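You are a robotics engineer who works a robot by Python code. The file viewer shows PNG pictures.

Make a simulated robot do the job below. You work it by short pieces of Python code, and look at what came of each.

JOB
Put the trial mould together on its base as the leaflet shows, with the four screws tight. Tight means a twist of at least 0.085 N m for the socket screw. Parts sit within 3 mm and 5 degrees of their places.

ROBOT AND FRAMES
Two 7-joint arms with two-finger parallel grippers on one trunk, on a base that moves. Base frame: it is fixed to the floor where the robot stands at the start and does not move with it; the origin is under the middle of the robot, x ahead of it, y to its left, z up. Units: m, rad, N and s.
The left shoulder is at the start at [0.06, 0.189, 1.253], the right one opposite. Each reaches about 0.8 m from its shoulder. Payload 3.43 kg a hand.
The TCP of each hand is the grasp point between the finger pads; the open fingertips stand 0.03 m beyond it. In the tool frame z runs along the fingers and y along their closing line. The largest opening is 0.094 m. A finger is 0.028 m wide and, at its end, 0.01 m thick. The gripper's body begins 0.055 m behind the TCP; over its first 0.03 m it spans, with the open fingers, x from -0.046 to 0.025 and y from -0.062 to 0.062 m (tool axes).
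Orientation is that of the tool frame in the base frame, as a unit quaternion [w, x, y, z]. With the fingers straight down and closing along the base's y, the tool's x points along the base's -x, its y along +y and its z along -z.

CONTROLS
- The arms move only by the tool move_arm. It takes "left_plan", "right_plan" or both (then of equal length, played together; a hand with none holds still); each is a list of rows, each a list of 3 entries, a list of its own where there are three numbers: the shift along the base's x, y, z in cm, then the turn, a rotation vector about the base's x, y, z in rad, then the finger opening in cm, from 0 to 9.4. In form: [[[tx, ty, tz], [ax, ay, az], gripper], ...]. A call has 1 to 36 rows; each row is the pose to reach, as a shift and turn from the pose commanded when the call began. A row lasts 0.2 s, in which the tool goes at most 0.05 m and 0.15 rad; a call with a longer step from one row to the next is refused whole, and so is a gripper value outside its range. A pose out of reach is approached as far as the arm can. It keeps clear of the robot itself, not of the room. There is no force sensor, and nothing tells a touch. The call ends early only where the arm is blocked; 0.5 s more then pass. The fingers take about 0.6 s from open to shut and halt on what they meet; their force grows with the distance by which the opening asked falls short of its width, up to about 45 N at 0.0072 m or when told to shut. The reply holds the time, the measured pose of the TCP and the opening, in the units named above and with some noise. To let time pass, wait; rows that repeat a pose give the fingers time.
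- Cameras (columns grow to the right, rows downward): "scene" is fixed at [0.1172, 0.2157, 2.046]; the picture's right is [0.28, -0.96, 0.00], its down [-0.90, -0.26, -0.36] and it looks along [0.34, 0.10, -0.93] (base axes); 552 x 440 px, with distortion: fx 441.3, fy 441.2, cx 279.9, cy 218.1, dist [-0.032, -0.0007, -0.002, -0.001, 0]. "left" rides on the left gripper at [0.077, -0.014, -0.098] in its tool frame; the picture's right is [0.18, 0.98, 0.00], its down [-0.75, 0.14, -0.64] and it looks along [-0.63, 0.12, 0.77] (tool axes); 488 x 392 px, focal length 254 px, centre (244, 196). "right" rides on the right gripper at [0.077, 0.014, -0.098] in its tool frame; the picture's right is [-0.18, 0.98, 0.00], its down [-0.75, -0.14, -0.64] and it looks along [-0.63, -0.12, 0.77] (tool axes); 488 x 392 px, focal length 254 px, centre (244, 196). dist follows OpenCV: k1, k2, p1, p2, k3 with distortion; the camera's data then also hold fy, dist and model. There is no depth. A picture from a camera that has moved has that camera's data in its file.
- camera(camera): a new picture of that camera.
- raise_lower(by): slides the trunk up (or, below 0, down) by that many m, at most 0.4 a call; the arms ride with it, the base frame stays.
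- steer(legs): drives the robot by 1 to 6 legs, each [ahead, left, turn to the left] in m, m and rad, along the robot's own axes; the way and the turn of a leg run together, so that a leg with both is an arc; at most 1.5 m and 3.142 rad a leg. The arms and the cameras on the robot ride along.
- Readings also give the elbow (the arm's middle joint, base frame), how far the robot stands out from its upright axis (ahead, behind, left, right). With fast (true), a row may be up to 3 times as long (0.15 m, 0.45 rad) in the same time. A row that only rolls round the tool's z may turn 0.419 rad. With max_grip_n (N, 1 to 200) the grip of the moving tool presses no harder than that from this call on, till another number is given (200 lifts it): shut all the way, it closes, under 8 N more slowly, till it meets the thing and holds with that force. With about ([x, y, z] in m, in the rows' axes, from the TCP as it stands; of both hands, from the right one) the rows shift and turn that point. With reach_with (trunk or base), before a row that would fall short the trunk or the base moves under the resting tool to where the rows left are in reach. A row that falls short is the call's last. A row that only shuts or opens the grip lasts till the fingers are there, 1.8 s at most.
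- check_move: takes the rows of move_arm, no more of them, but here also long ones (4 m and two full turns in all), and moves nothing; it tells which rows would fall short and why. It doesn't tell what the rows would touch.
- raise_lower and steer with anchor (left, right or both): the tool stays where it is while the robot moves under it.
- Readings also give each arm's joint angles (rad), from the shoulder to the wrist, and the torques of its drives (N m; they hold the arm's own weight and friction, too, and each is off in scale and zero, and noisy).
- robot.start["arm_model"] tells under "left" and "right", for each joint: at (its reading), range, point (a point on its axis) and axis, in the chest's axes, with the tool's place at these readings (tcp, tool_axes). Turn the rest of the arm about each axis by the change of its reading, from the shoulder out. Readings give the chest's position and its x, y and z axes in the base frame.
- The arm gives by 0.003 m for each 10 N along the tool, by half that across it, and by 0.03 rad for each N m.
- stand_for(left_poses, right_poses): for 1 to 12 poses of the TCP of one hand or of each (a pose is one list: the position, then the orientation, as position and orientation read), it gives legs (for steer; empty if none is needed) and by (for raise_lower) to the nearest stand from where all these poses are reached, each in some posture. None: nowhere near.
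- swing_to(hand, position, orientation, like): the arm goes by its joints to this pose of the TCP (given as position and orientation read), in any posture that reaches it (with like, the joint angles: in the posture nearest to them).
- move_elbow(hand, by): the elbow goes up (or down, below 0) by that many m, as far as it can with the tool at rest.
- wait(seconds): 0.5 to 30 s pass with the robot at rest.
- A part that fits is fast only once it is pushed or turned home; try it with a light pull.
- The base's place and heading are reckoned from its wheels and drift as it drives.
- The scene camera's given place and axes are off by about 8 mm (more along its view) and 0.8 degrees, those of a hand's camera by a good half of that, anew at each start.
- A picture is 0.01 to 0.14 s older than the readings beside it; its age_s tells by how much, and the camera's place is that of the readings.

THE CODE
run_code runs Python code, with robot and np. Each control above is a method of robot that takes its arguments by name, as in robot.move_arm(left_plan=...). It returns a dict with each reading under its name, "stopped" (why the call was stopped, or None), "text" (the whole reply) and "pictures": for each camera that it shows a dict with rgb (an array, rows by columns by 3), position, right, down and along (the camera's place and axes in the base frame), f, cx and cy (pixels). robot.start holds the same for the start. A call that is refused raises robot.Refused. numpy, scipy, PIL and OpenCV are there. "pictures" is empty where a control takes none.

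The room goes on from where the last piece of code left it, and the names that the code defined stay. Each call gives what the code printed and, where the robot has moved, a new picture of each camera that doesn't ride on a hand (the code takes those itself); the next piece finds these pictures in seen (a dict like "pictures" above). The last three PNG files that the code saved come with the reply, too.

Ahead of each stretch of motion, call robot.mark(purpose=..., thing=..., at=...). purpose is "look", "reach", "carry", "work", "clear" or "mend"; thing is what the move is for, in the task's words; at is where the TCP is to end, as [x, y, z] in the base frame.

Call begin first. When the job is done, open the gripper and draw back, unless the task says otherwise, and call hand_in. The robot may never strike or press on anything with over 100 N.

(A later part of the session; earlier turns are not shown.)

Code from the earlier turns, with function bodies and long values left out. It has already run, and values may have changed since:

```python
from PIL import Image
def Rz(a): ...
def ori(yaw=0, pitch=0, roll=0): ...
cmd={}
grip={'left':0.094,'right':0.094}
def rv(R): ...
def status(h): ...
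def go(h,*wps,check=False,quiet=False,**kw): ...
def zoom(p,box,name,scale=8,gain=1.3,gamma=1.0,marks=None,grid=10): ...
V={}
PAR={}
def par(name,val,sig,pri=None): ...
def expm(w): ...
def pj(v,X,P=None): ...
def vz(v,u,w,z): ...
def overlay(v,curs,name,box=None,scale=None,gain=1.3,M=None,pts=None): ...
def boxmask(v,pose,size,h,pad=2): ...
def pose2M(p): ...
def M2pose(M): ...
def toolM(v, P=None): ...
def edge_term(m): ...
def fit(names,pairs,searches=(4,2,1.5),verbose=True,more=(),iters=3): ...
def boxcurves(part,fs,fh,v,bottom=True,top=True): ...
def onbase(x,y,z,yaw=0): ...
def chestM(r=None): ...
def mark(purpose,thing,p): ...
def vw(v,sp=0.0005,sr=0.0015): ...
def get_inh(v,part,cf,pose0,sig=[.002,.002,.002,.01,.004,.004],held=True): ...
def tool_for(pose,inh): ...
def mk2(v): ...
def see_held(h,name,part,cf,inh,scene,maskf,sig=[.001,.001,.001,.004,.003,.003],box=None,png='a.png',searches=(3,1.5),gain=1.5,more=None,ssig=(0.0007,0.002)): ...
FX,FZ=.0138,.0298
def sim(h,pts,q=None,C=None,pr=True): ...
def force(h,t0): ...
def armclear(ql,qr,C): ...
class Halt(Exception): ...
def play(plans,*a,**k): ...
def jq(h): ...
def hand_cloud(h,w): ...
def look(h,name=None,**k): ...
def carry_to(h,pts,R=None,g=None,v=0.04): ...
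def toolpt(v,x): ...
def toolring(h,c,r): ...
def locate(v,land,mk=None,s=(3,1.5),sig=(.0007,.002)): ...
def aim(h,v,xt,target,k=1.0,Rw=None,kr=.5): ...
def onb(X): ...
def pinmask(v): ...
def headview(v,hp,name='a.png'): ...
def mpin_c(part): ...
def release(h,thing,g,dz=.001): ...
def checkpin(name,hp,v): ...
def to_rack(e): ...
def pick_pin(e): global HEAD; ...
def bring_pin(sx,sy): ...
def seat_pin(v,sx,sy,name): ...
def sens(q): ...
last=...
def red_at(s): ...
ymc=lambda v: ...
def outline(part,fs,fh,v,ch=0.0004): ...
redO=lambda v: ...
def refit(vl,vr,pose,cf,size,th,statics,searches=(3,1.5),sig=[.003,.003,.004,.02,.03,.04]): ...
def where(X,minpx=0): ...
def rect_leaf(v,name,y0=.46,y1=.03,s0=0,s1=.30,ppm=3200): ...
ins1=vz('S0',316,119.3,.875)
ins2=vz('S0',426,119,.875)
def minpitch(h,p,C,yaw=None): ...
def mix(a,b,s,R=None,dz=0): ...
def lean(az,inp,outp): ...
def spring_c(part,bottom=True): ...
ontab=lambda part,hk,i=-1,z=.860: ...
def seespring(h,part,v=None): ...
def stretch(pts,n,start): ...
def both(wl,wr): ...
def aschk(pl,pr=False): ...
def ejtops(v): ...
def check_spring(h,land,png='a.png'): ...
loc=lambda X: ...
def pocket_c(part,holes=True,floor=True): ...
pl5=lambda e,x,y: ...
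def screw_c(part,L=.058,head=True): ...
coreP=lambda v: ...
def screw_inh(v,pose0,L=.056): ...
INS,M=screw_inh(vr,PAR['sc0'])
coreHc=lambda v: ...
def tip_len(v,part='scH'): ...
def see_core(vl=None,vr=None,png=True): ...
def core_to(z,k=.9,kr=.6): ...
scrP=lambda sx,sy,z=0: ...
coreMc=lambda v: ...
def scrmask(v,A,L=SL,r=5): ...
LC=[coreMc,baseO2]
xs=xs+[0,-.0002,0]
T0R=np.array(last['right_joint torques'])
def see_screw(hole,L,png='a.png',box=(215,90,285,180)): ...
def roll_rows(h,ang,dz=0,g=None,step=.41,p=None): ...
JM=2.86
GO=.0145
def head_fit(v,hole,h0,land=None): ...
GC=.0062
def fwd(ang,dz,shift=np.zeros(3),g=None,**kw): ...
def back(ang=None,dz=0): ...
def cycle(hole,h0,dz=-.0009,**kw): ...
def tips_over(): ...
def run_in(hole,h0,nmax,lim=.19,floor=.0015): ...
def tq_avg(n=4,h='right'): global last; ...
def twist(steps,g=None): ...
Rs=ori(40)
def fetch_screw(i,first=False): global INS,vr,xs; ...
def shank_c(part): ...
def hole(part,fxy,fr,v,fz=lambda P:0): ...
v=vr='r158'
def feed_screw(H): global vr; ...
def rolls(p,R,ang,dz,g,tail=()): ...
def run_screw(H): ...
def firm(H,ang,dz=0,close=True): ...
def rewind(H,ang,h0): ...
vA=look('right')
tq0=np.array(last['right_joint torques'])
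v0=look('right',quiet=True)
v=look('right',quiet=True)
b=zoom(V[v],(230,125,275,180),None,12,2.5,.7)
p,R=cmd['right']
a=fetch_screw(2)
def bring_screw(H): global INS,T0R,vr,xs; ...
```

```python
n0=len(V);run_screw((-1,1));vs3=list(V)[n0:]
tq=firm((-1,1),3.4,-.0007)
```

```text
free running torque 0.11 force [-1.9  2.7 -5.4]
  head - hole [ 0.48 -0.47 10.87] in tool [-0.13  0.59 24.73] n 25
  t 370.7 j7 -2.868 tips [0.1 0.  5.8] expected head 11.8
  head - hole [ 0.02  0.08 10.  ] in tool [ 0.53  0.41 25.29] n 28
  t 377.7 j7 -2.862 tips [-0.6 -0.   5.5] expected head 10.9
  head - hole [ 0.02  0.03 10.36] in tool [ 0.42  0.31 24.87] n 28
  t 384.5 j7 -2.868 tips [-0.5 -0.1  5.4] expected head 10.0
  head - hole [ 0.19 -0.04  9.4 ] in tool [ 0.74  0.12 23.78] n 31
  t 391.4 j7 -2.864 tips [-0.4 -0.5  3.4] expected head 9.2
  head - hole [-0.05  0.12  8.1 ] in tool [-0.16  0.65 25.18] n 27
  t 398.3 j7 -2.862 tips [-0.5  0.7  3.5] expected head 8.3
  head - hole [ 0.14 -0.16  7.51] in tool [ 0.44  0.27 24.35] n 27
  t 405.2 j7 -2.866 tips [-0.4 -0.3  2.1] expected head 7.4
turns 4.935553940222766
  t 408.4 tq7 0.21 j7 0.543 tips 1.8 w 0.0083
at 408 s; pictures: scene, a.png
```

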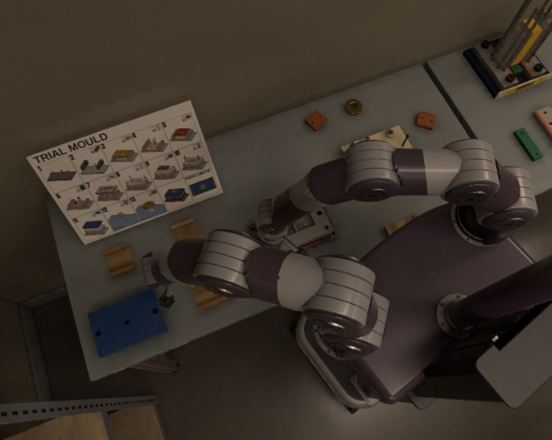

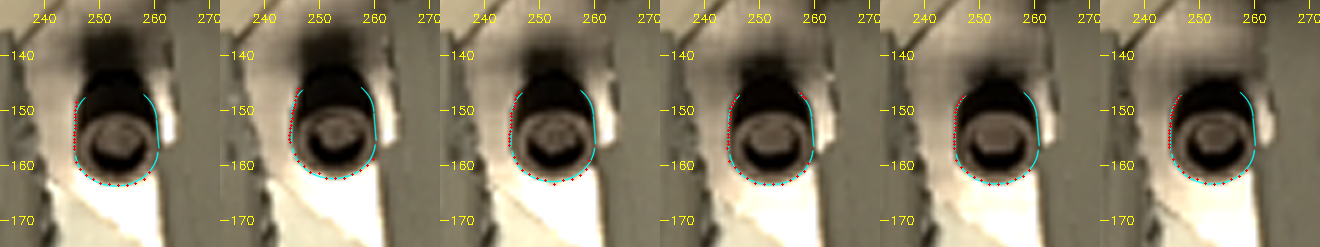

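```python
def final(n=4):
    out=[]
    for k in range(n):
        p,R=cmd['right'];play({'right':[(p,R@Rz(x),.0001) for x in np.cumsum([.15,.05,.03,.03])]},quiet=True);out.append([jq('right')[6],last['right_joint torques'][6],last['right_gripper_width']*1000])
    print(np.array(out).T);return np.array(out)
o=final()
def crop_head(v,H,h=.008,s=14):
    u=pj(v,scrP(*H,h))[0];return zoom(V[v],(u[0]-10,u[1]-12,u[0]+11,u[1]+11),None,10,3,.8,grid=0)[:220,:200]
Image.fromarray(np.hstack([crop_head(v,(-1,1),.0115-.0008*i) for i,v in enumerate(vs3)])).save('a.png')
```

```text
[[0.798 1.065 1.328 1.573]
 [0.25  0.12  0.14  0.17 ]
 [8.7   8.8   8.3   8.2  ]]
at 412 s; pictures: scene, a.png
```

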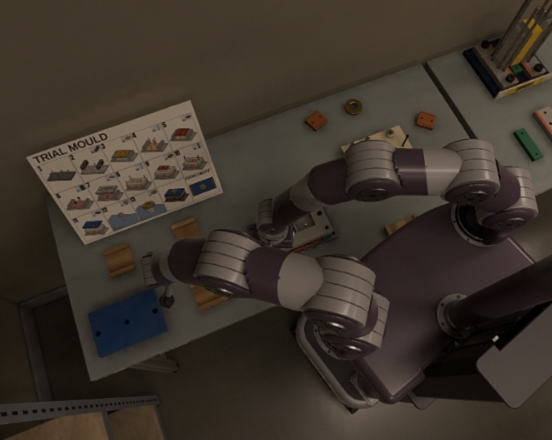

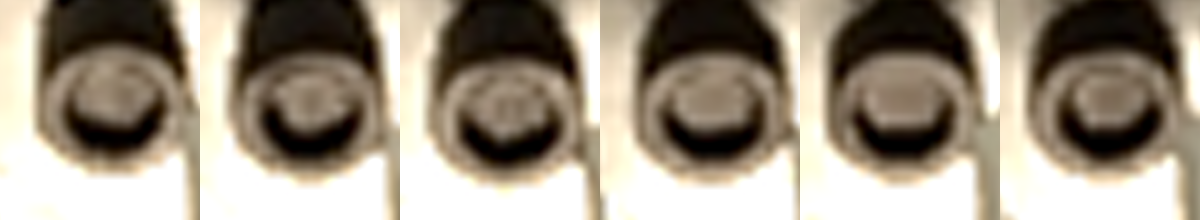

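```python
p,R=cmd['right'];mark('clear','third screw',p+[0,0,.02]);play({'right':[(p,R,GO)]},quiet=True)
a=fetch_screw(3);Image.fromarray(a).save('b.png')
if .008<last['right_gripper_width']<.0097: bring_screw((1,-1))
```

```text
r184 tool [ 0.7104 -0.5165  0.9869] err_mm [-0.96  1.19 -0.38] rot_mrad [-4.3  0.6 -3.4]
  corr [ 0.7  0.3  0.9 -1.1  0.   0.7]
r185 tool [ 0.7106 -0.5186  0.9701] err_mm [-1.04  0.42  0.55] rot_mrad [ 2.4 -0.6 -4.8]
  head in tool [-0.9  0.1 24.5] n 84 res 0.1
r186 tool [ 0.7108 -0.5172  0.9708] err_mm [-1.4   1.26  1.25] rot_mrad [ 1.  -0.3 -4.9]
screw in tool [ 0.0169 -0.0802 25.0998] [  3.2673  11.9141 694.5336] n 31
  w 0.0079 tip in tool [  0.9232  -0.0079 100.1943]
at 419 s; pictures: scene, b.png
```

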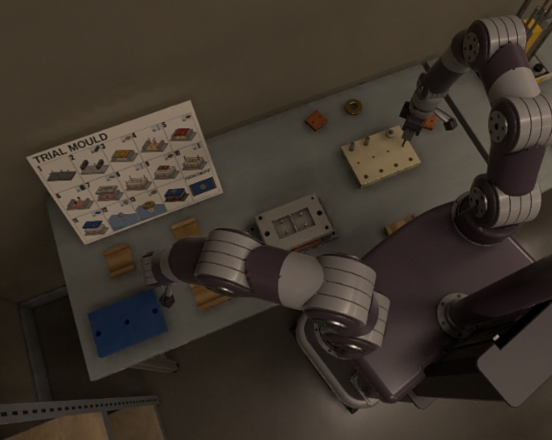

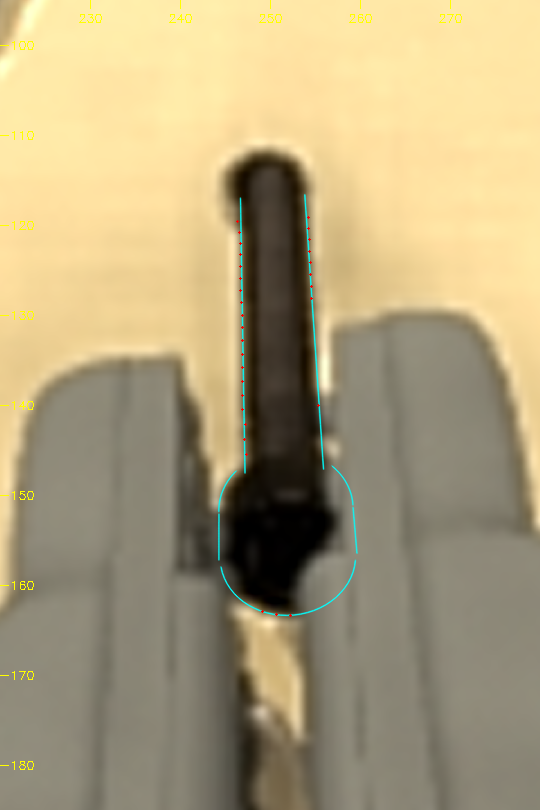

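```python
xs=(xs+np.array([0.0002,0,.1002]))/2
bring_screw((1,-1))
```

```text
t 422.1 right p=[ 0.6452 -0.1782  1.0499] err_mm=[0.5 1.4 2.3] rot_mrad=[-1. -1. -4.] w=0.0078
r187 tool [ 0.6439 -0.1783  1.0493] err_mm [-0.82  1.31  1.75] rot_mrad [-0.1 -0.  -3.2]
  corr [-0.4  0.9  0.3 -3.1 -0.4 -2.3] tip - hole [-1.04 -0.07  8.97]
at 422 s; pictures: scene, a.png
```

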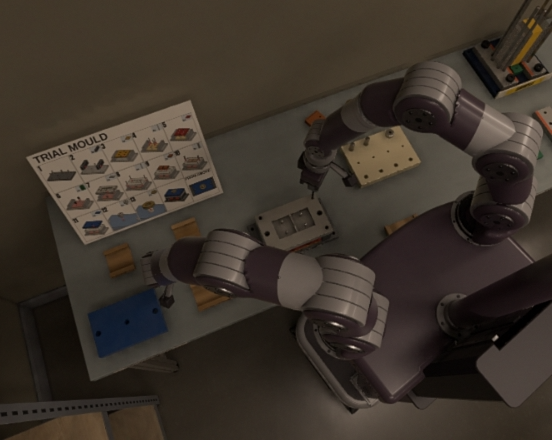

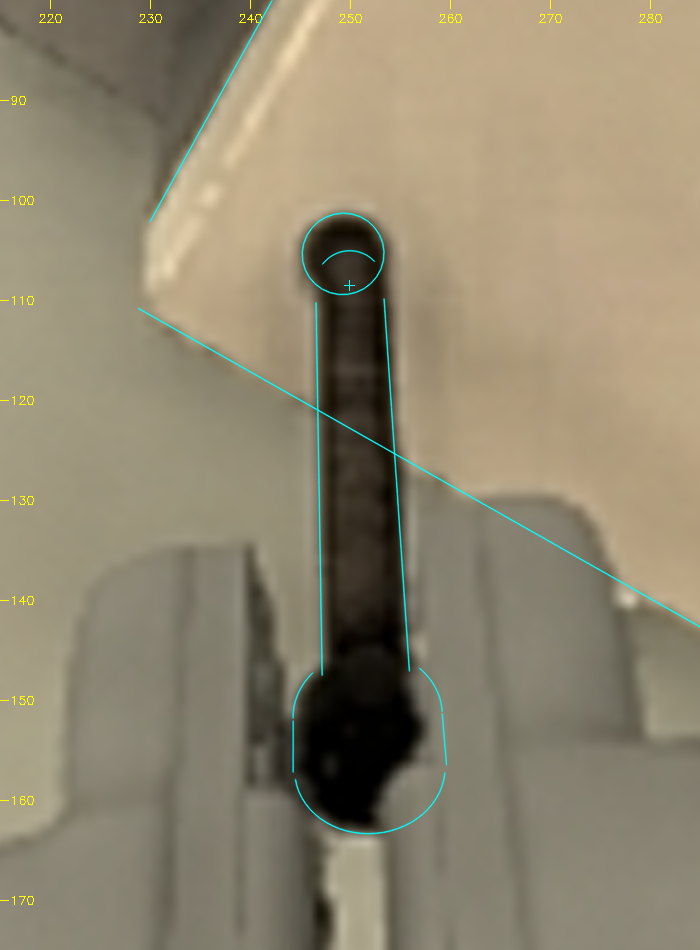

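```python
feed_screw((1,-1))
```

```text
r188 tool [ 0.6458 -0.1787  1.0327] err_mm [0.19 1.06 1.13] rot_mrad [ 1.2 -1.4 -5.8]
tip - hole [ 0.75 -0.3  -7.16] head - hole [ 1.11  0.07 67.94] force [-0.3 -0.8  0.5] tq7 0.03
r189 tool [ 0.6432 -0.1789  0.9788] err_mm [-1.72  0.88  5.9 ] rot_mrad [ 3.9 -2.7  0.9]
tip - hole [ -1.19  -0.74 -60.83] head - hole [-0.9  -0.67 14.27] force [  3.9  -2.4 -15.7] tq7 0.05
right p=[ 0.6436 -0.179   0.9787] err_mm=[-1.3  0.8  5.8] rot_mrad=[ 3. -2.  1.] w=0.0078 [-0.518  0.588  0.675  1.531  0.016  0.34   0.026]
at 426 s; pictures: scene, a.png, b.png
```

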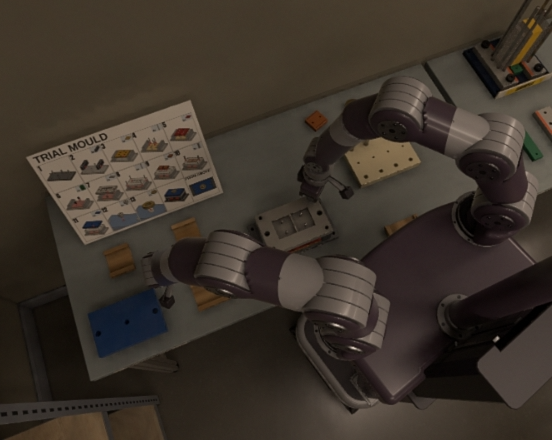

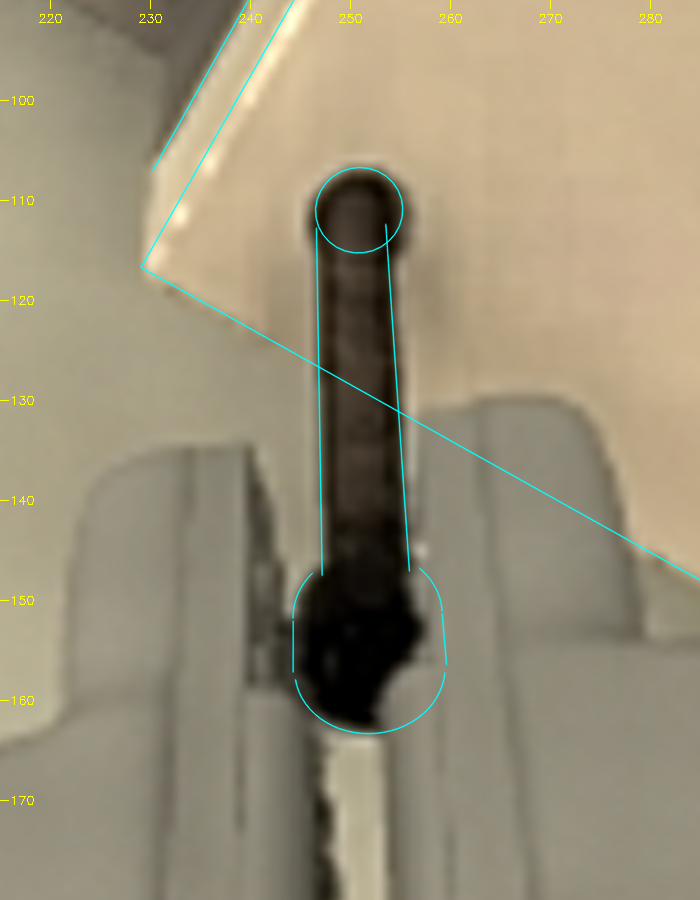

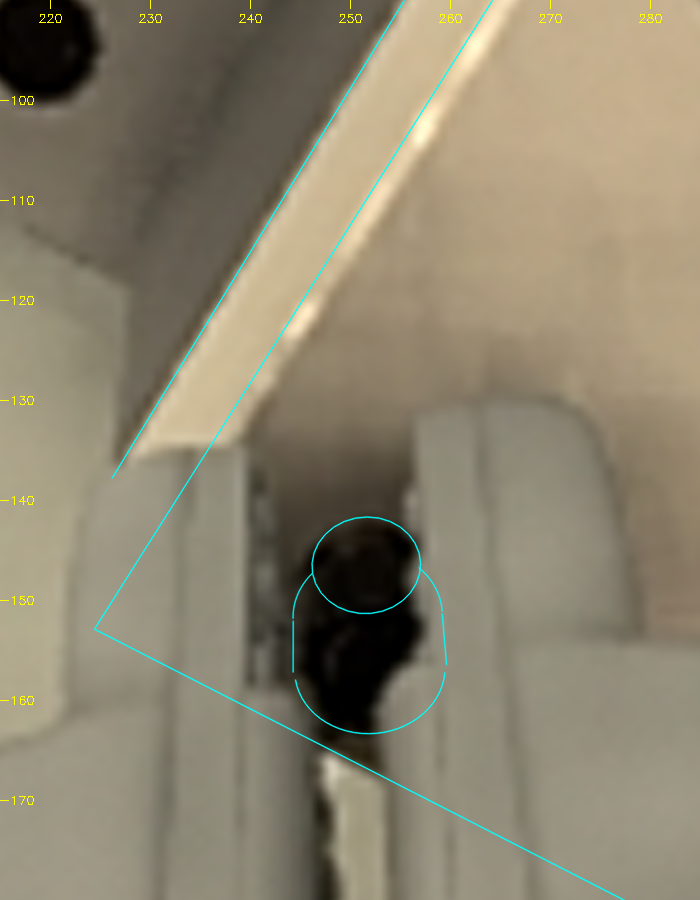

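```python
mark('mend','fourth screw',scrP(1,-1,.0123+FZ-.005))
p,R=cmd['right'];q=p+[.0011,.0006,0]
play({'right':[(q+[0,0,.0065],R,grip['right']),(q+[0,0,.004],R@Rz(.12),grip['right']),(q+[0,0,.0015],R@Rz(.24),grip['right']),(q+[0,0,-.0005],R@Rz(.36),grip['right'])]})
vr=see_screw((1,-1),.009)
```

```text
t 426.7 right p=[ 0.6435 -0.1788  0.9786] err_mm=[-2.5  0.4  6.2] rot_mrad=[ 4.  1. -2.] w=0.0078
r190 tool [ 0.6432 -0.1789  0.9786] err_mm [-2.85  0.22  6.25] rot_mrad [ 3.7  1.4 -2.9]
tip - hole [ -1.66  -0.01 -61.29] head - hole [-1.01 -0.1  13.81] force [  2.5   0.3 -14.3] tq7 0.05
at 427 s; pictures: scene, a.png
```

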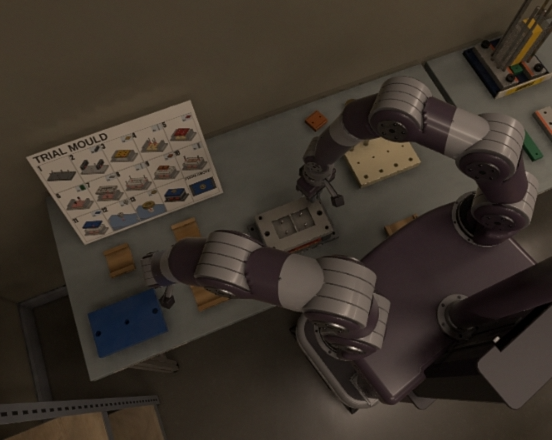

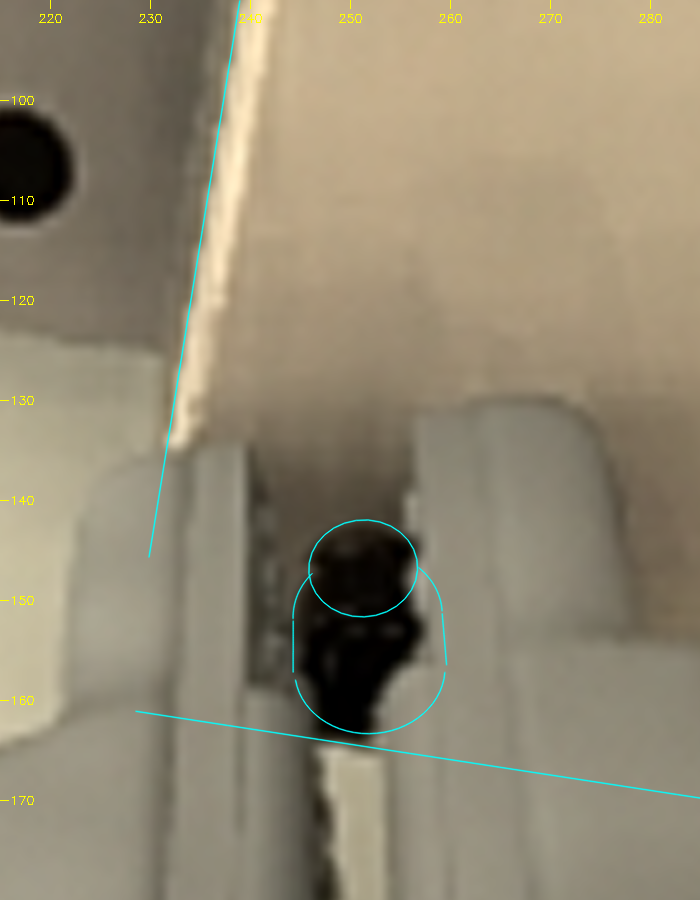

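```python
def run_screw(H,lift=0):
    p,R=cmd['right'];mark('work','screw',scrP(*H,.0018+FZ));tot=JM-jq('right')[6]
    play({'right':rolls(p,R,tot,lift,grip['right'],(.1,.04,.02))},quiet=True);print('free running torque',last['right_joint torques'][6],'force',force('right',T0R),status('right'))
    p,R=cmd['right'];p=p+[0,0,.0018];play({'right':[(p,R,GO)]+rolls(p,R,-2*JM,0,GO)},quiet=True)
    h0=.0118;ims=[]
    for k in range(6):
        v=look('right',quiet=True);hh,xt,M=head_fit(v,H,h0);ims.append(overlay(v,screw_c('scH',.001)(v),None,box=(232,130,272,175),scale=5.5,gain=2.2,M=M))
        d=toolpt(v,[0,0,FZ])-scrP(*H);print('  t',last['time_s'],'j7',jq('right')[6],'tips',np.round(d*1000,1),'expected head',round(h0*1000,1))
        if abs(hh-h0)>.002: Image.fromarray(np.hstack(ims)).save('a.png');raise Halt('head height')
        if k==5: break
        want=max(h0-.0009-.0054,.0017);sh=np.r_[-.35*d[:2],np.clip(.7*(want-d[2]),-.0016,.0003)]
        p,R=cmd['right'];pts=[(p,R,GC)];f=rolls(p,R,2*JM,0,GC);f=[(q+sh*(i+1)/len(f),Q,g) for i,(q,Q,g) in enumerate(f)];p,R=f[-1][:2]
        play({'right':pts+f+[(p,R,GO)]+rolls(p,R,-2*JM,0,GO)},quiet=True);h0-=.00088;tot+=2*JM
    Image.fromarray(np.hstack(ims)).save('a.png');print('turns',tot/2/np.pi)
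run_screw((1,-1),.0016)
```

```text
free running torque 0.12 force [ 2.5 -2.5 -9.4] right p=[ 0.644  -0.1776  0.9785] err_mm=[-2.1  1.6  4.5] rot_mrad=[ 3.  3. -3.] w=0.0078
  head - hole [ 0.22  0.25 12.14] in tool [-1.01 -0.28 23.55] n 37
  t 432.1 j7 -2.857 tips [1.2 0.4 5.9] expected head 11.8
  head - hole [ 0.17  0.34 11.5 ] in tool [-0.4  -0.51 24.54] n 42
  t 438.9 j7 -2.841 tips [0.8 0.  6.2] expected head 10.9
  head - hole [ 0.15  0.22 10.75] in tool [ 0.53 -0.42 23.85] n 30
  t 445.8 j7 -2.854 tips [-0.1 -0.4  4.8] expected head 10.0
  head - hole [0.18 0.07 9.93] in tool [ 0.21 -0.5  24.01] n 31
  t 452.9 j7 -2.852 tips [ 0.2 -0.5  4.1] expected head 9.2
  head - hole [-0.05  0.29  9.04] in tool [-0.32 -0.38 24.56] n 28
  t 459.8 j7 -2.848 tips [0.4 0.1 3.8] expected head 8.3
  head - hole [0.15 0.2  8.08] in tool [ 0.04 -0.66 23.32] n 32
  t 466.4 j7 -2.85 tips [ 0.4 -0.4  1.6] expected head 7.4
turns 4.9462173214099225
at 466 s; pictures: scene, a.png
```

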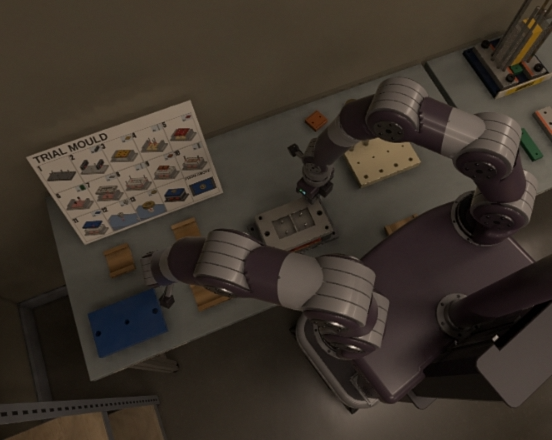

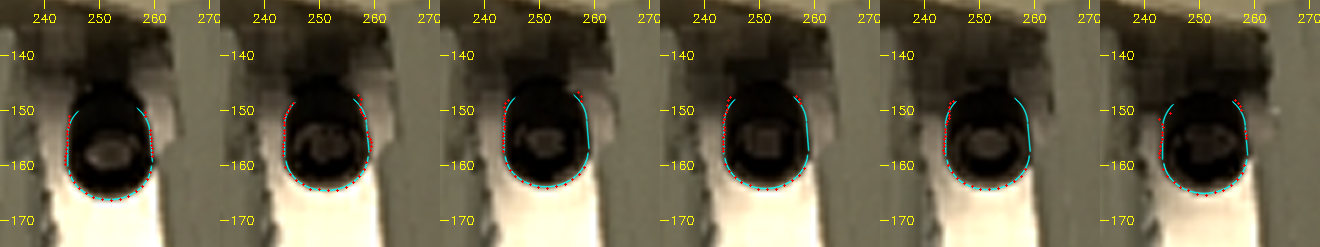

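```python
tq=firm((1,-1),3.6,0)
o=final()
```

```text
t 469.8 tq7 0.22 j7 0.771 tips 2.4 w 0.0086
[[1.004 1.258 1.525 1.791]
 [0.12  0.15  0.2   0.23 ]
 [8.6   8.1   8.1   8.5  ]]
at 474 s; pictures: scene
```

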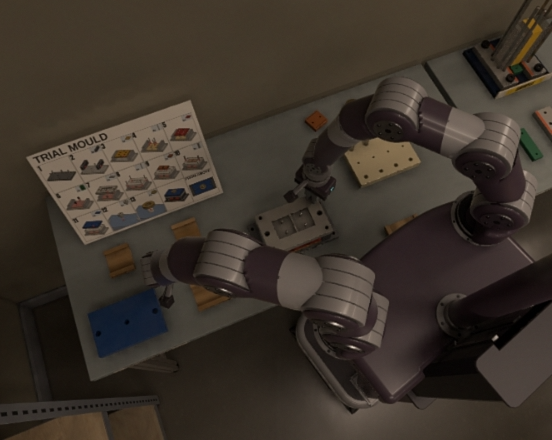

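```python
print(where([*ins1[:2],.877])[:12]);print(where([*ins2[:2],.877])[:12])
def cropat(v,X,half,scale,gain=1.3):
    u=pj(v,X)[0];return zoom(V[v],(u[0]-half,u[1]-half,u[0]+half,u[1]+half),None,scale,gain)[:int(2*half*scale)-scale,:int(2*half*scale)-scale]
w1=where([*ins1[:2],.877]);w2=where([*ins2[:2],.877])
Image.fromarray(np.vstack([np.hstack([cropat(k,[*p[:2],.872],45,5) for d,k,u in w[:3]]) for w,p in((w1,ins1),(w2,ins2))])).save('a.png')
a=zoom(V['l_s0'],(395,160,488,240),None,7,1.1)[::-1,::-1];b=zoom(V['l_s1'],(420,270,488,350),None,7,1.1)[::-1,::-1]
Image.fromarray(np.hstack([a,b])).save('b.png')
```

```text
[(0.404, 'r189', [42, 236]), (0.433, 'r188', [67, 207]), (0.444, 'r187', [73, 200]), (0.483, 'r138', [36, 275]), (0.485, 'r137', [38, 272]), (0.51, 'r136', [60, 245]), (0.518, 'r_k5', [64, 237]), (1.425, 'S0', [316, 119]), (1.426, 'S4', [316, 119])]
[(0.249, 'r185', [78, 106]), (0.249, 'r186', [77, 104]), (0.264, 'r184', [87, 97]), (0.28, 'r172', [21, 64]), (0.283, 'r_s0', [227, 156]), (0.309, 'r77', [163, 221]), (0.333, 'r71', [122, 227]), (0.346, 'r66', [67, 251]), (0.346, 'r67', [68, 251]), (0.361, 'r65', [80, 232]), (0.371, 'r_k2', [9, 211]), (0.371, 'r_k3', [11, 210])]
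at 474 s; pictures: a.png, b.png
```

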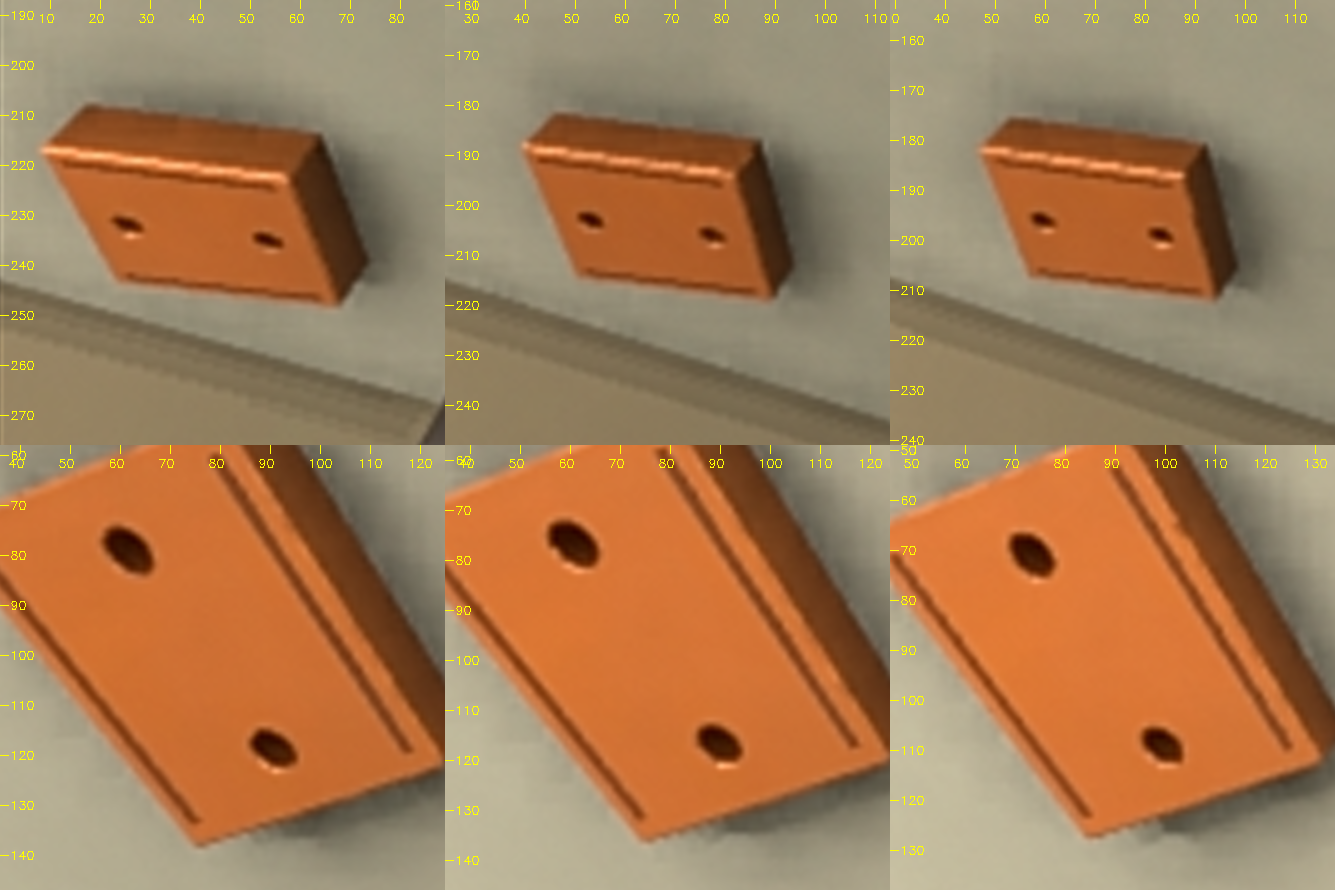

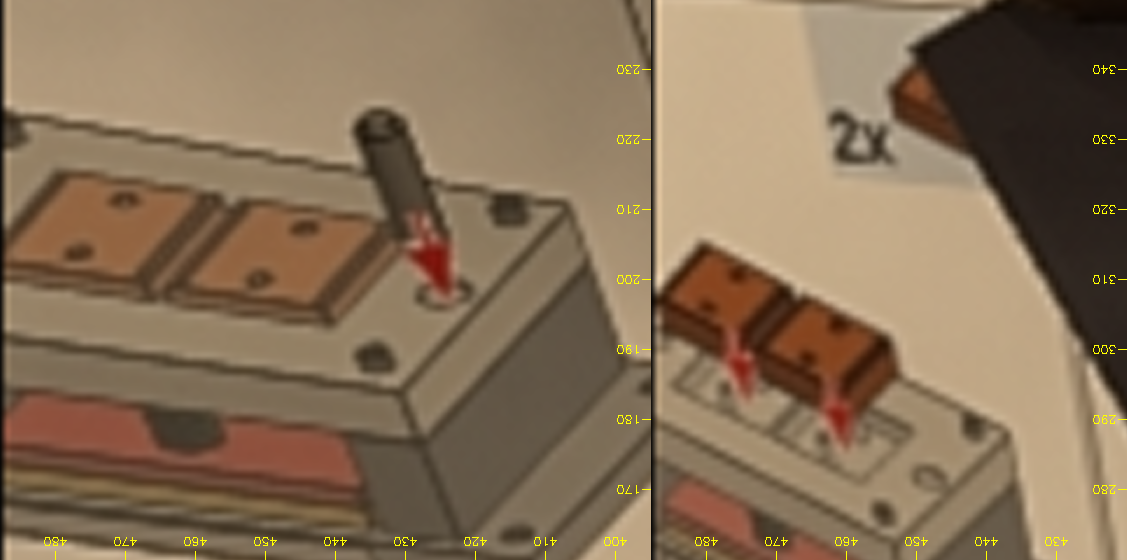

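```python
par('i_size',[.0265,.024,.0165],[.002,.002,.002]);par('i_r',[.0032],[.001])
def ins_c(part,holes=True):
    def cf(v):
        C=boxcurves(part,lambda P:P['i_size'],lambda P:P['i_size'][2],v)
        if holes: C+=[hole(part,lambda P,sx=sx:(sx*P['ej'][0],0),lambda P:P['i_r'][0],v) for sx in(-1,1)]
        return C
    return cf
def init_ins(name,a,b):
    d=b-a;par(name,[*((a+b)/2)[:2],.8765,np.arctan2(d[1],d[0])],[.004,.004,.002,.06]);print(name,PAR[name],np.linalg.norm(d))
init_ins('in1',vz('r188',78,206,.8765),vz('r188',53,203,.8765));init_ins('in2',vz('r185',90.5,118.5,.8765),vz('r185',61.5,79,.8765))
prs=[(v,ins_c('in1')) for v in('r189','r188','r187','l_s0','r_k5')]+[(v,ins_c('in2')) for v in('r185','r184','r_s0','r172','r_k2')]
M=fit(['in1','in2'],prs,(4,2.5),verbose=False)
M=fit(['in1','in2','i_size','i_r'],prs,(2,1.5),more=[ontab('in1','i_size'),ontab('in2','i_size')])
ims=[]
for v,p in(('r188','in1'),('l_s0','in1'),('r184','in2'),('r_s0','in2')):
    u=pj(v,PAR[p][:3])[0];x0=int(max(0,u[0]-60));y0=int(u[1]-55);ims.append(overlay(v,ins_c(p)(v),None,box=(x0,y0,x0+120,y0+110),scale=5))
Image.fromarray(np.vstack([np.hstack(ims[:2]),np.hstack(ims[2:])])).save('a.png')
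```

```text
in1 [ 0.9072 -0.3216  0.8765 -1.222 ] 0.032920988005006695
in2 [ 0.7687 -0.6404  0.8765 -2.3159] 0.031806081306915035
in1 [  908.83  -322.32   874.84 -1240.96] +- [0.15 0.06 0.12 2.14]
in2 [  768.35  -639.84   876.53 -2319.97] +- [0.07 0.07 0.12 1.65]
i_size [26.63 24.61 15.06] +- [0.03 0.05 0.09]
i_r [3.13] +- [0.04]
n 1484 median|r| px 0.29
at 474 s; pictures: a.png
```

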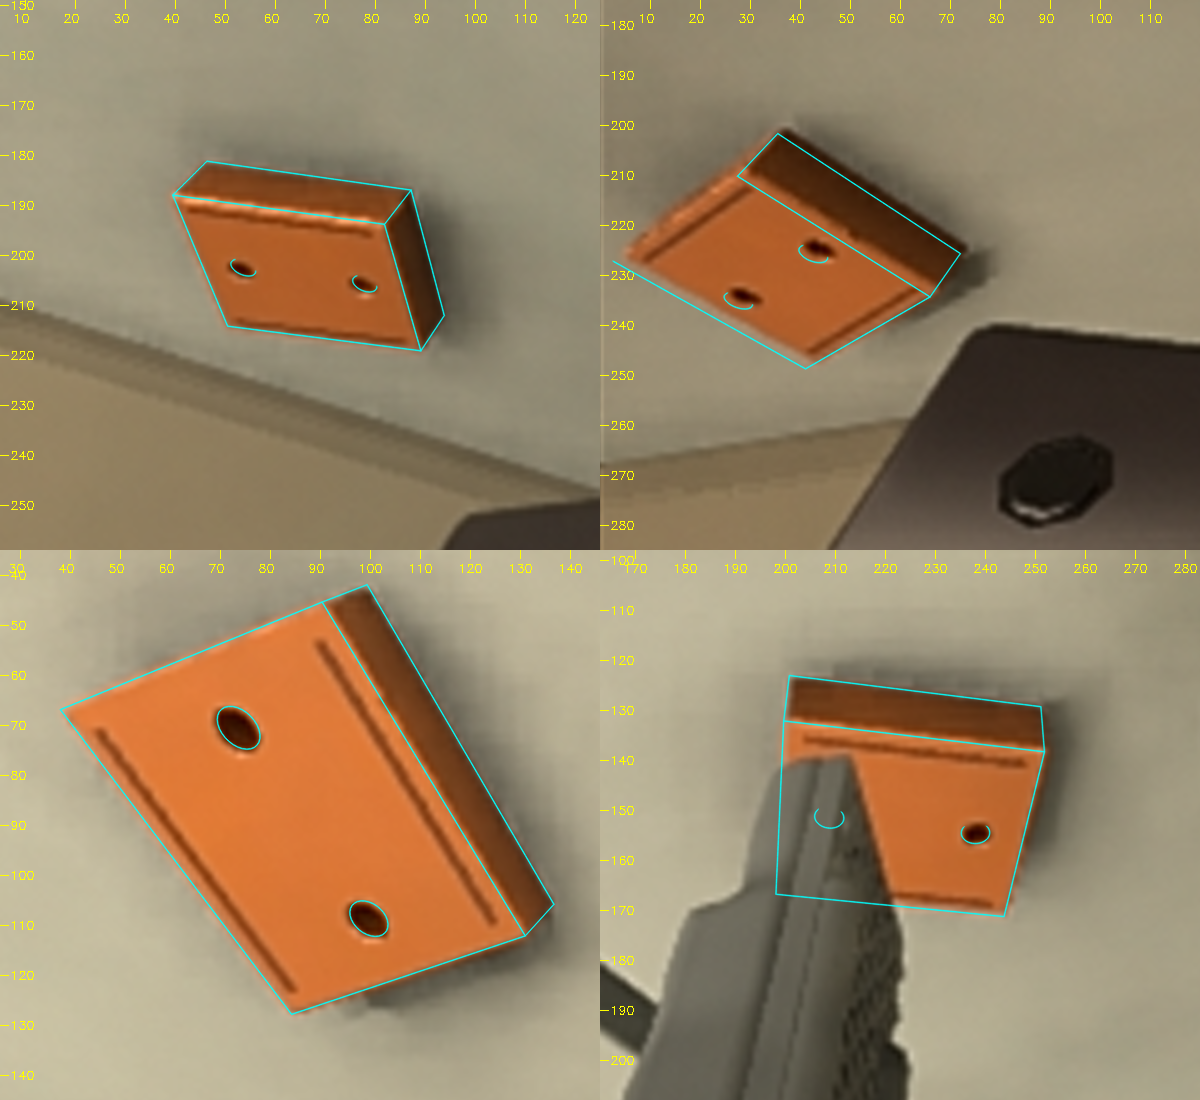

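```python
p,R=cmd['right'];mark('clear','fourth screw',p+[0,0,.02]);play({'right':[(p,R,GO)]},quiet=True)
PAR['i_size'][2]=.016;PAR['in1'][2]=PAR['in2'][2]=.876
def ins_grasp(part,pitch,depth):
    R=ori(np.degrees(PAR[part][3])+90,pitch);return dict(p=PAR[part][:3]+[0,0,-depth]-R@[0,0,FZ],R=R)
tg=ins_grasp('in1',8,.0042);hv=tg['p']+[-.006,0,.028]
w=carry_to('right',[p+[0,0,.015],p+[.03,-.017,.03],[.83,-.285,.975],hv],tg['R'],v=.042)
for j,x in enumerate(w): x['g']=GO if j<2 else .068
sim('right',[w[len(w)//2],w[-1],tg]);print(.995-(hand_cloud('right',.068)@tg['R'].T+tg['p'])[:,0].max())
mark('reach','first insert',tg['p'])
go('right',*w)
vr=look('right','r_i1');vl=look('left','l_i1')
par('in1',PAR['in1'],[.003,.003,.001,.03]);par('in2',PAR['in2'],[.003,.003,.001,.03]);par('i_size',PAR['i_size'],.001)
prs=[(v,ins_c('in1')) for v in('r188','r_i1')]+[(v,ins_c('in2')) for v in('r185','r184','r_s0')]
M=fit(['in1','in2','i_size','i_r',vw('r_i1'),vw('r188')],prs+[('r188',c) for c in LC],(3,1.5),more=[ontab('in1','i_size'),ontab('in2','i_size')])
overlay(vr,ins_c('in1')(vr),'a.png',box=(130,50,370,230),M=M)
locate(vl,LC);cs=[]
for i,H in enumerate([(-1,-1),(1,1),(-1,1),(1,-1)]): par('sM%d'%i,[*scrP(*H,.0064),0,0,0],.001);cs+=screw_c('sM%d'%i,.001)(vl)
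overlay(vl,cs,'b.png',box=(80,150,220,240),gain=1.2)
```

```text
right [ 0.7826 -0.2577  0.9831] [-0.19  0.76  0.53  1.34 -0.07  0.44  0.78] 0.0
right [ 0.8989 -0.3237  0.9293] [ 0.03  1.2   0.32  0.9   0.04  0.59 -0.16] 0.0
right [ 0.9049 -0.3237  0.9013] [ 0.03  1.32  0.28  0.8   0.04  0.6  -0.16] 0.0
0.04775640404806636
t 477.5 right p=[ 0.898  -0.3239  0.9305] err_mm=[-1.  -0.2  1.2] rot_mrad=[-3.  4.  0.] w=0.0679
r_i1 tool [ 0.8976 -0.3229  0.9297] err_mm [-1.35  0.78  0.38] rot_mrad [-2.8  2.9  0.1]
l_i1 tool [0.5716 0.1554 1.0248] err_mm [ 1.59  0.38 -0.18] rot_mrad [-4.2 -0.6  6.3]
in1 [  907.81  -321.62   875.32 -1241.62] +- [0.44 0.26 0.34 2.65]
in2 [  769.31  -640.2    874.61 -2317.37] +- [0.18 0.13 0.3  2.19]
i_size [26.75 24.5  14.88] +- [0.05 0.07 0.14]
i_r [3.11] +- [0.05]
vw_r_i1 [ 0.11 -0.58 -0.07 -0.59 -0.71 -0.83] +- [0.38 0.32 0.35 1.37 1.35 1.41]
vw_r188 [-0.37  0.6   0.69 -2.93  0.48 -0.63] +- [0.24 0.19 0.18 0.89 1.07 0.6 ]
n 1369 median|r| px 0.267
at 477 s; pictures: scene, a.png, b.png
```

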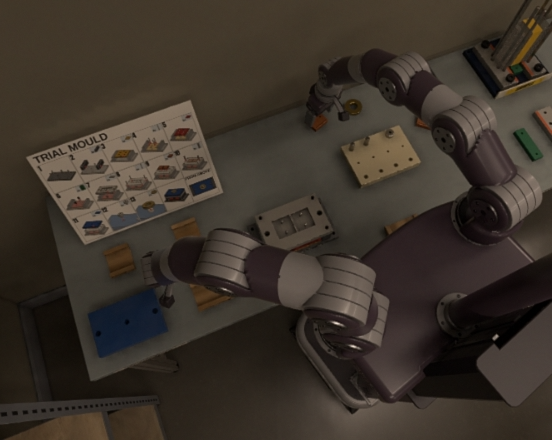

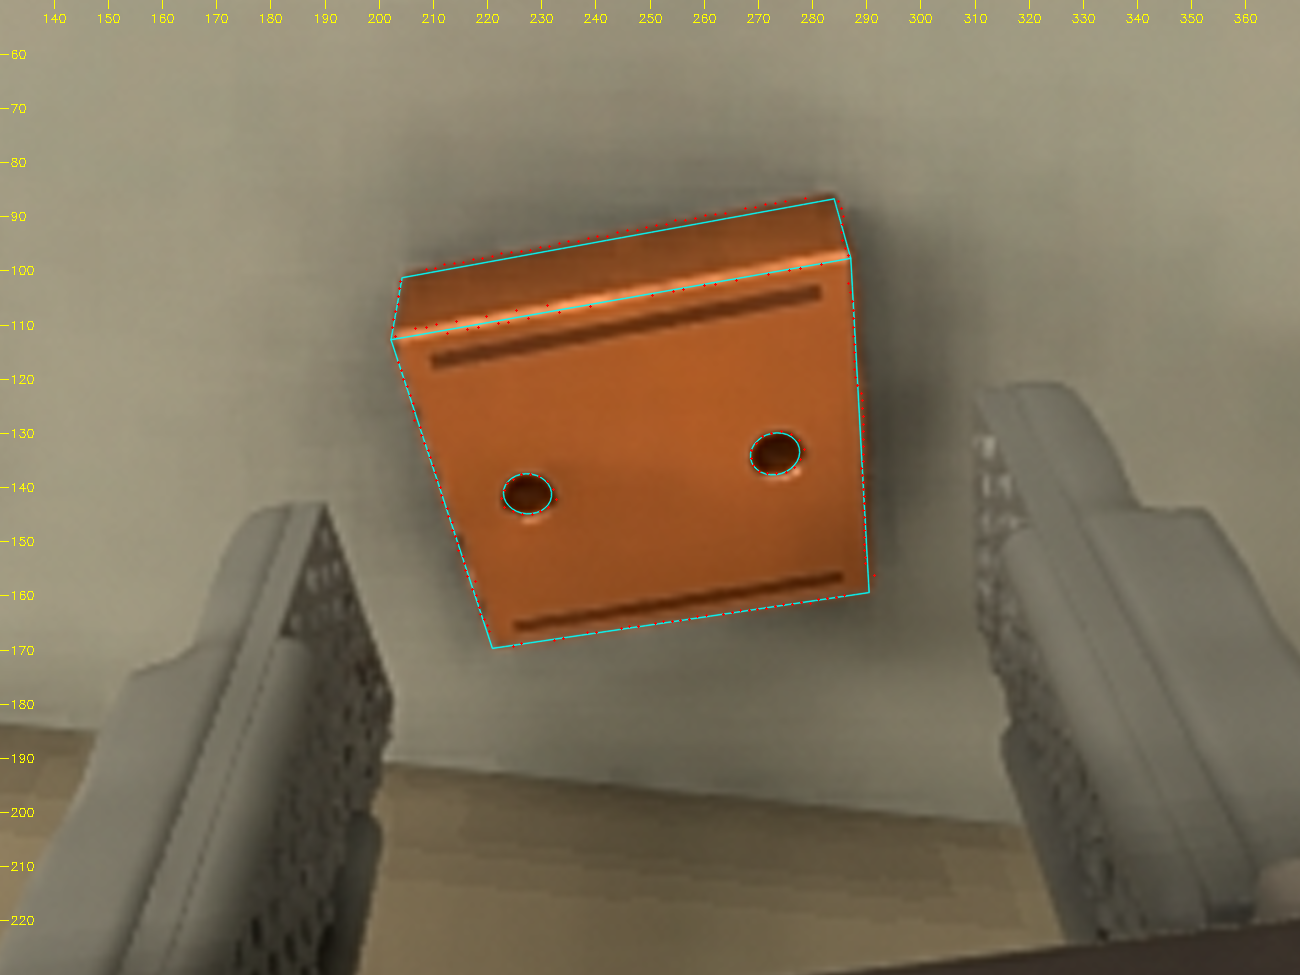

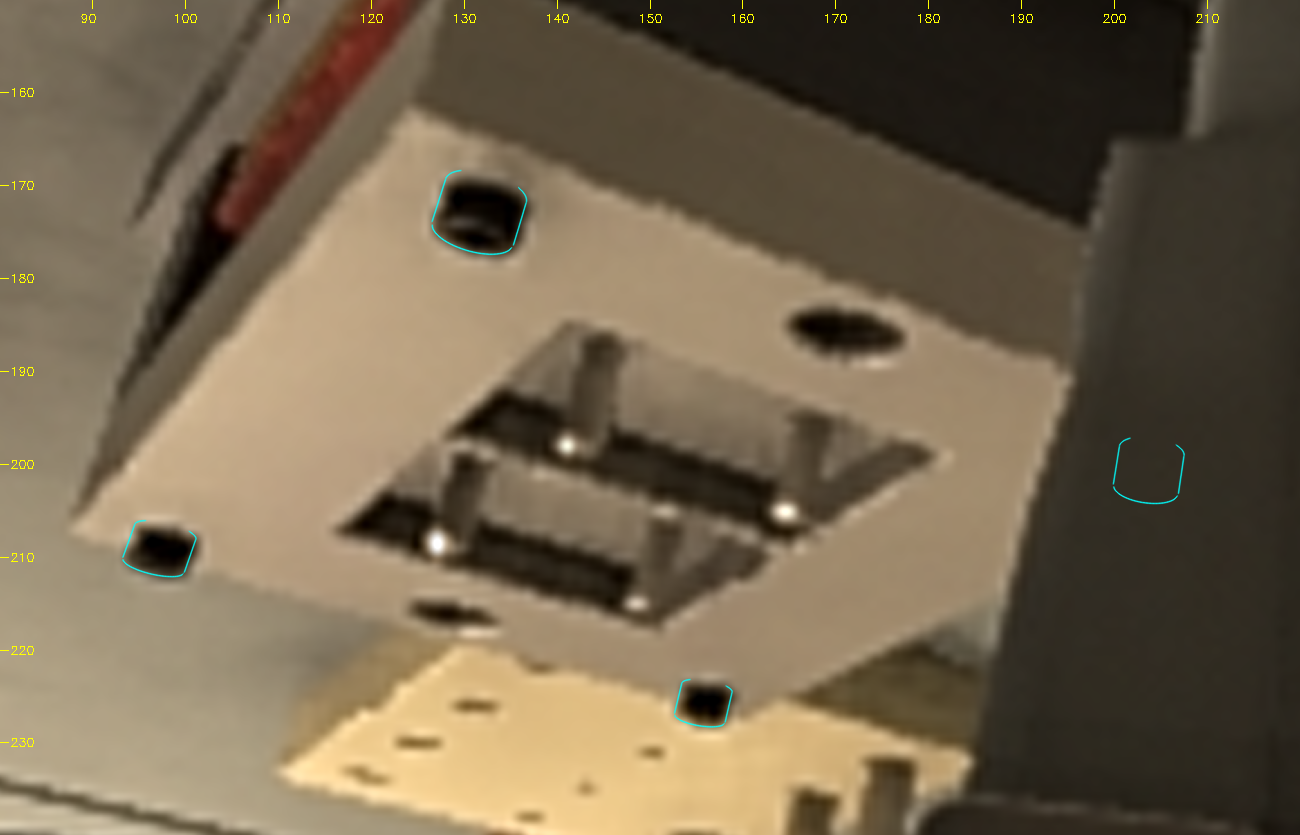

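```python
def pick_ins(part,pitch,depth,v):
    global INI,vr
    tg=ins_grasp(part,pitch,depth);a=aim('right',v,np.zeros(3),tg['p'],1.0,tg['R'],.8)
    go('right',dict(**a,n=2),quiet=True);v=look('right');old=PAR[part].copy();par(part,old,[.003,.003,.0007,.03])
    M=fit([part],[(v,ins_c(part))],(3,1.5),verbose=False);A=np.linalg.inv(toolM(v))@pose2M(PAR[part]);res=np.median(np.abs(np.concatenate([edge_term(m)[0](PAR) for m in M])))*.3
    tg=ins_grasp(part,pitch,depth);e=tg['p']-toolM(v)[:3,3];print('  moved',np.round((PAR[part]-old)*1000,1),'res',round(res,2),'grasp error',np.round(e*1000,1))
    if res>.5 or np.linalg.norm(e)>.004: overlay(v,ins_c(part)(v),'a.png',box=(130,50,370,230),M=M);raise Halt('insert')
    rows=[dict(p=cmd['right'][0]+.8*e,n=1)] if np.abs(e).max()>.0008 else []
    go('right',*rows,dict(g=.047,n=1));v=look('right')
    INI=get_inh(v,'inH',ins_c('inH'),PAR[part],sig=[.002,.002,.001,.02,.004,.004]);vr=v
    print('  lowest tip corner over the insert bottom',min((np.linalg.inv(INI)@[s*FX,0,FZ,1])[2] for s in(-1,1))*1000+PAR['i_size'][2]*1000)
    overlay(v,ins_c('inH')(v),'a.png',box=(130,50,370,230))
pick_ins('in1',8,.0037,vr)
```

```text
r199 tool [ 0.904  -0.3219  0.9016] err_mm [-1.    1.11  0.79] rot_mrad [ 0.5  2.5 -2.1]
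  moved [ 0.1  1.3 -0.5  3.5] res 0.38 grasp error [-0.   0.2 -1. ]
t 479.0 right p=[ 0.9063 -0.3233  0.9014] err_mm=[ 1.3 -0.4  1.4] rot_mrad=[ 0.  3. -2.] w=0.0538
r200 tool [ 0.9049 -0.3222  0.9007] err_mm [-0.07  0.65  0.65] rot_mrad [-0.   3.  -0.5]
in hand [ 0.18 -0.15 25.66] [ 101.7  102.4 1557.3]
  lowest tip corner over the insert bottom 9.016357208551858
at 479 s; pictures: scene, a.png
```

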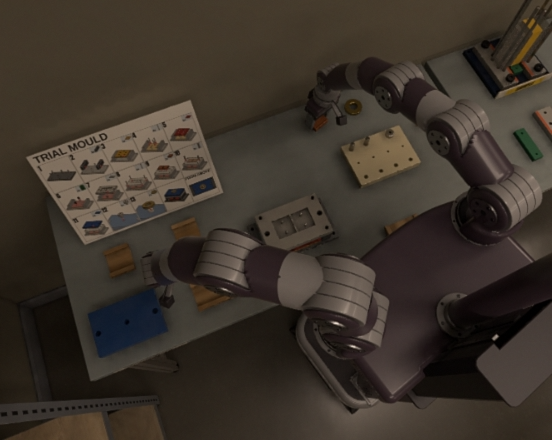

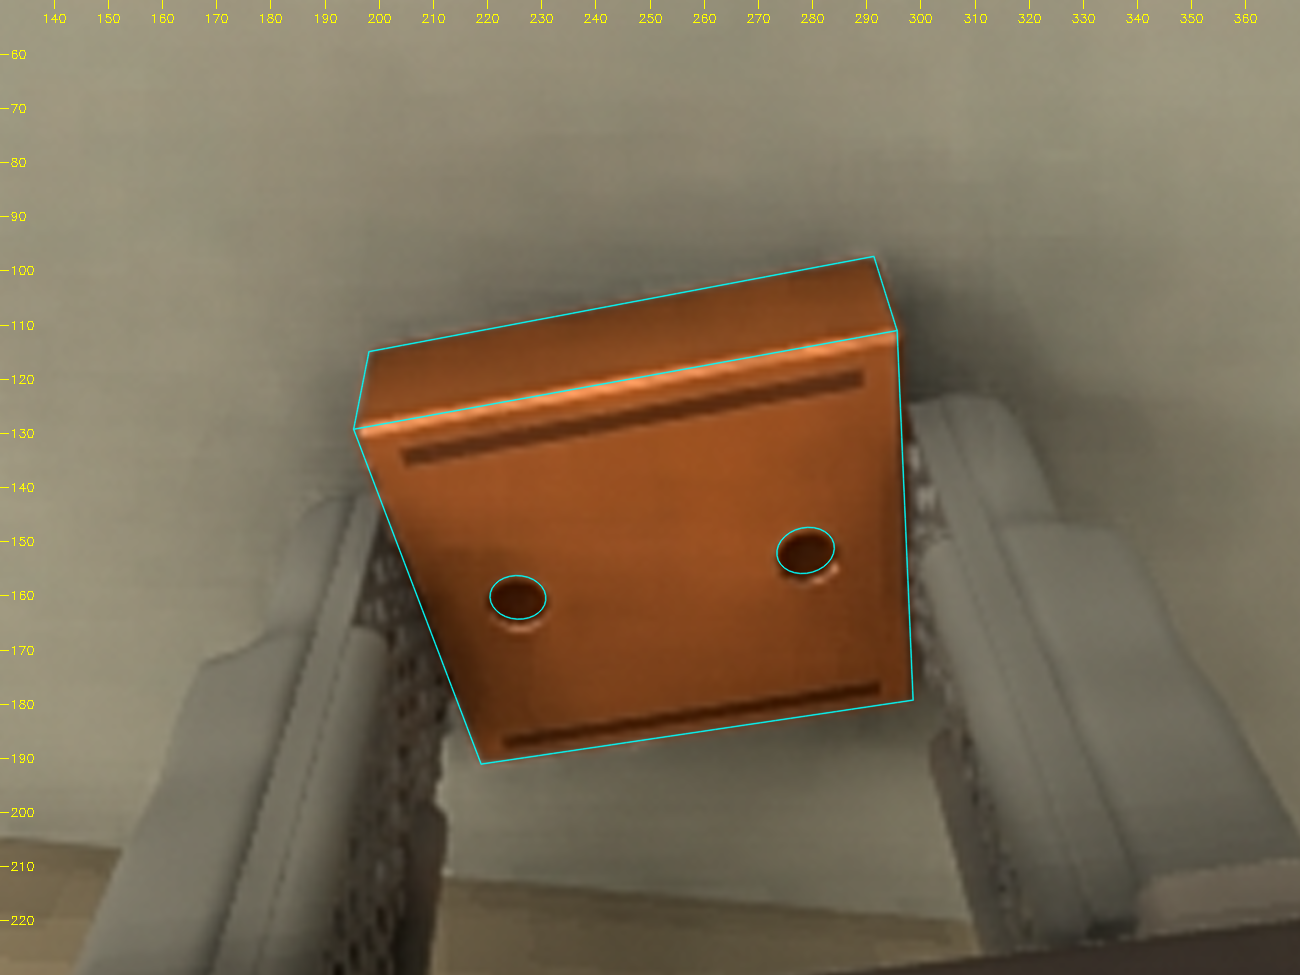

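```python
IH=.0154
def pockP(sy,zb,flip=0): return onbase(0,sy*PAR['ej'][1],zb+IH,flip)
def bring_ins(sy,via,flip=0):
    global T0R
    p0=cmd['right'][0].copy();hv=tool_for(pockP(sy,.072+.007,flip),INI);mark('carry','insert',tool_for(pockP(sy,.0555,flip),INI)['p'])
    w=carry_to('right',[p0+[0,0,.02]]+via+[hv['p']+[.004,-.02,.008],hv['p']],v=.042)
    R0=cmd['right'][1];a=rv(hv['R']@R0.T);n=len(w)
    if np.linalg.norm(a)/(n-2)>.148:
        w=carry_to('right',[p0+[0,0,.02]]+via+[hv['p']+[.004,-.02,.008],hv['p']],v=.042*(n-2)*.14/np.linalg.norm(a));n=len(w)
    for j,x in enumerate(w): x['R']=expm(a*np.clip(j/(n-2),0,1))@R0
    q=sim('right',w,pr=False);print(np.round(q[::3]+q[-1:],2),armclear(jq('left'),q[-1],chestM()))
    go('right',*w);T0R=np.array(last['right_joint torques'])
inHc=ins_c('inH')
def see_ins(png='a.png',land=None,cf=None):
    v=see_held('right',None,'inH',cf or inHc,INI,land or LC,lambda v:boxmask(v,PAR['inH'],PAR['i_size'],.016,pad=3),png=png,box=(60,0,440,250));return v
bring_ins(1,[[.86,-.29,.965],[.74,-.20,1.005]])
vr=see_ins()
```

```text
[[ 0.03  1.3   0.29  0.82  0.04  0.6  -0.16]
 [-0.06  0.95  0.44  1.13  0.1   0.51 -0.43]
 [-0.26  0.68  0.56  1.39  0.16  0.39 -0.59]
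 [-0.51  0.57  0.63  1.51  0.2   0.32 -0.69]
 [-0.73  0.6   0.63  1.47  0.22  0.35 -0.79]
 [-0.74  0.62  0.62  1.45  0.21  0.35 -0.77]] 0.2772229225997472
t 482.3 right p=[ 0.5973 -0.0774  0.9968] err_mm=[-1.6 -0.9  1. ] rot_mrad=[ 2.  2. -3.] w=0.0538
r201 tool [ 0.5972 -0.0775  0.9968] err_mm [-1.62 -0.93  1.03] rot_mrad [ 1.7  1.9 -3.5]
  view corr [ 0.3 -0.2  0.6 -0.8 -0.1 -0.3] n 298 slip [-0.2 -0.5  0.6  1.5 -0.7 -0.4] 
  part on base [-1.42 25.73 96.55 -4.19  2.31  1.1 ]
at 482 s; pictures: scene, a.png
```

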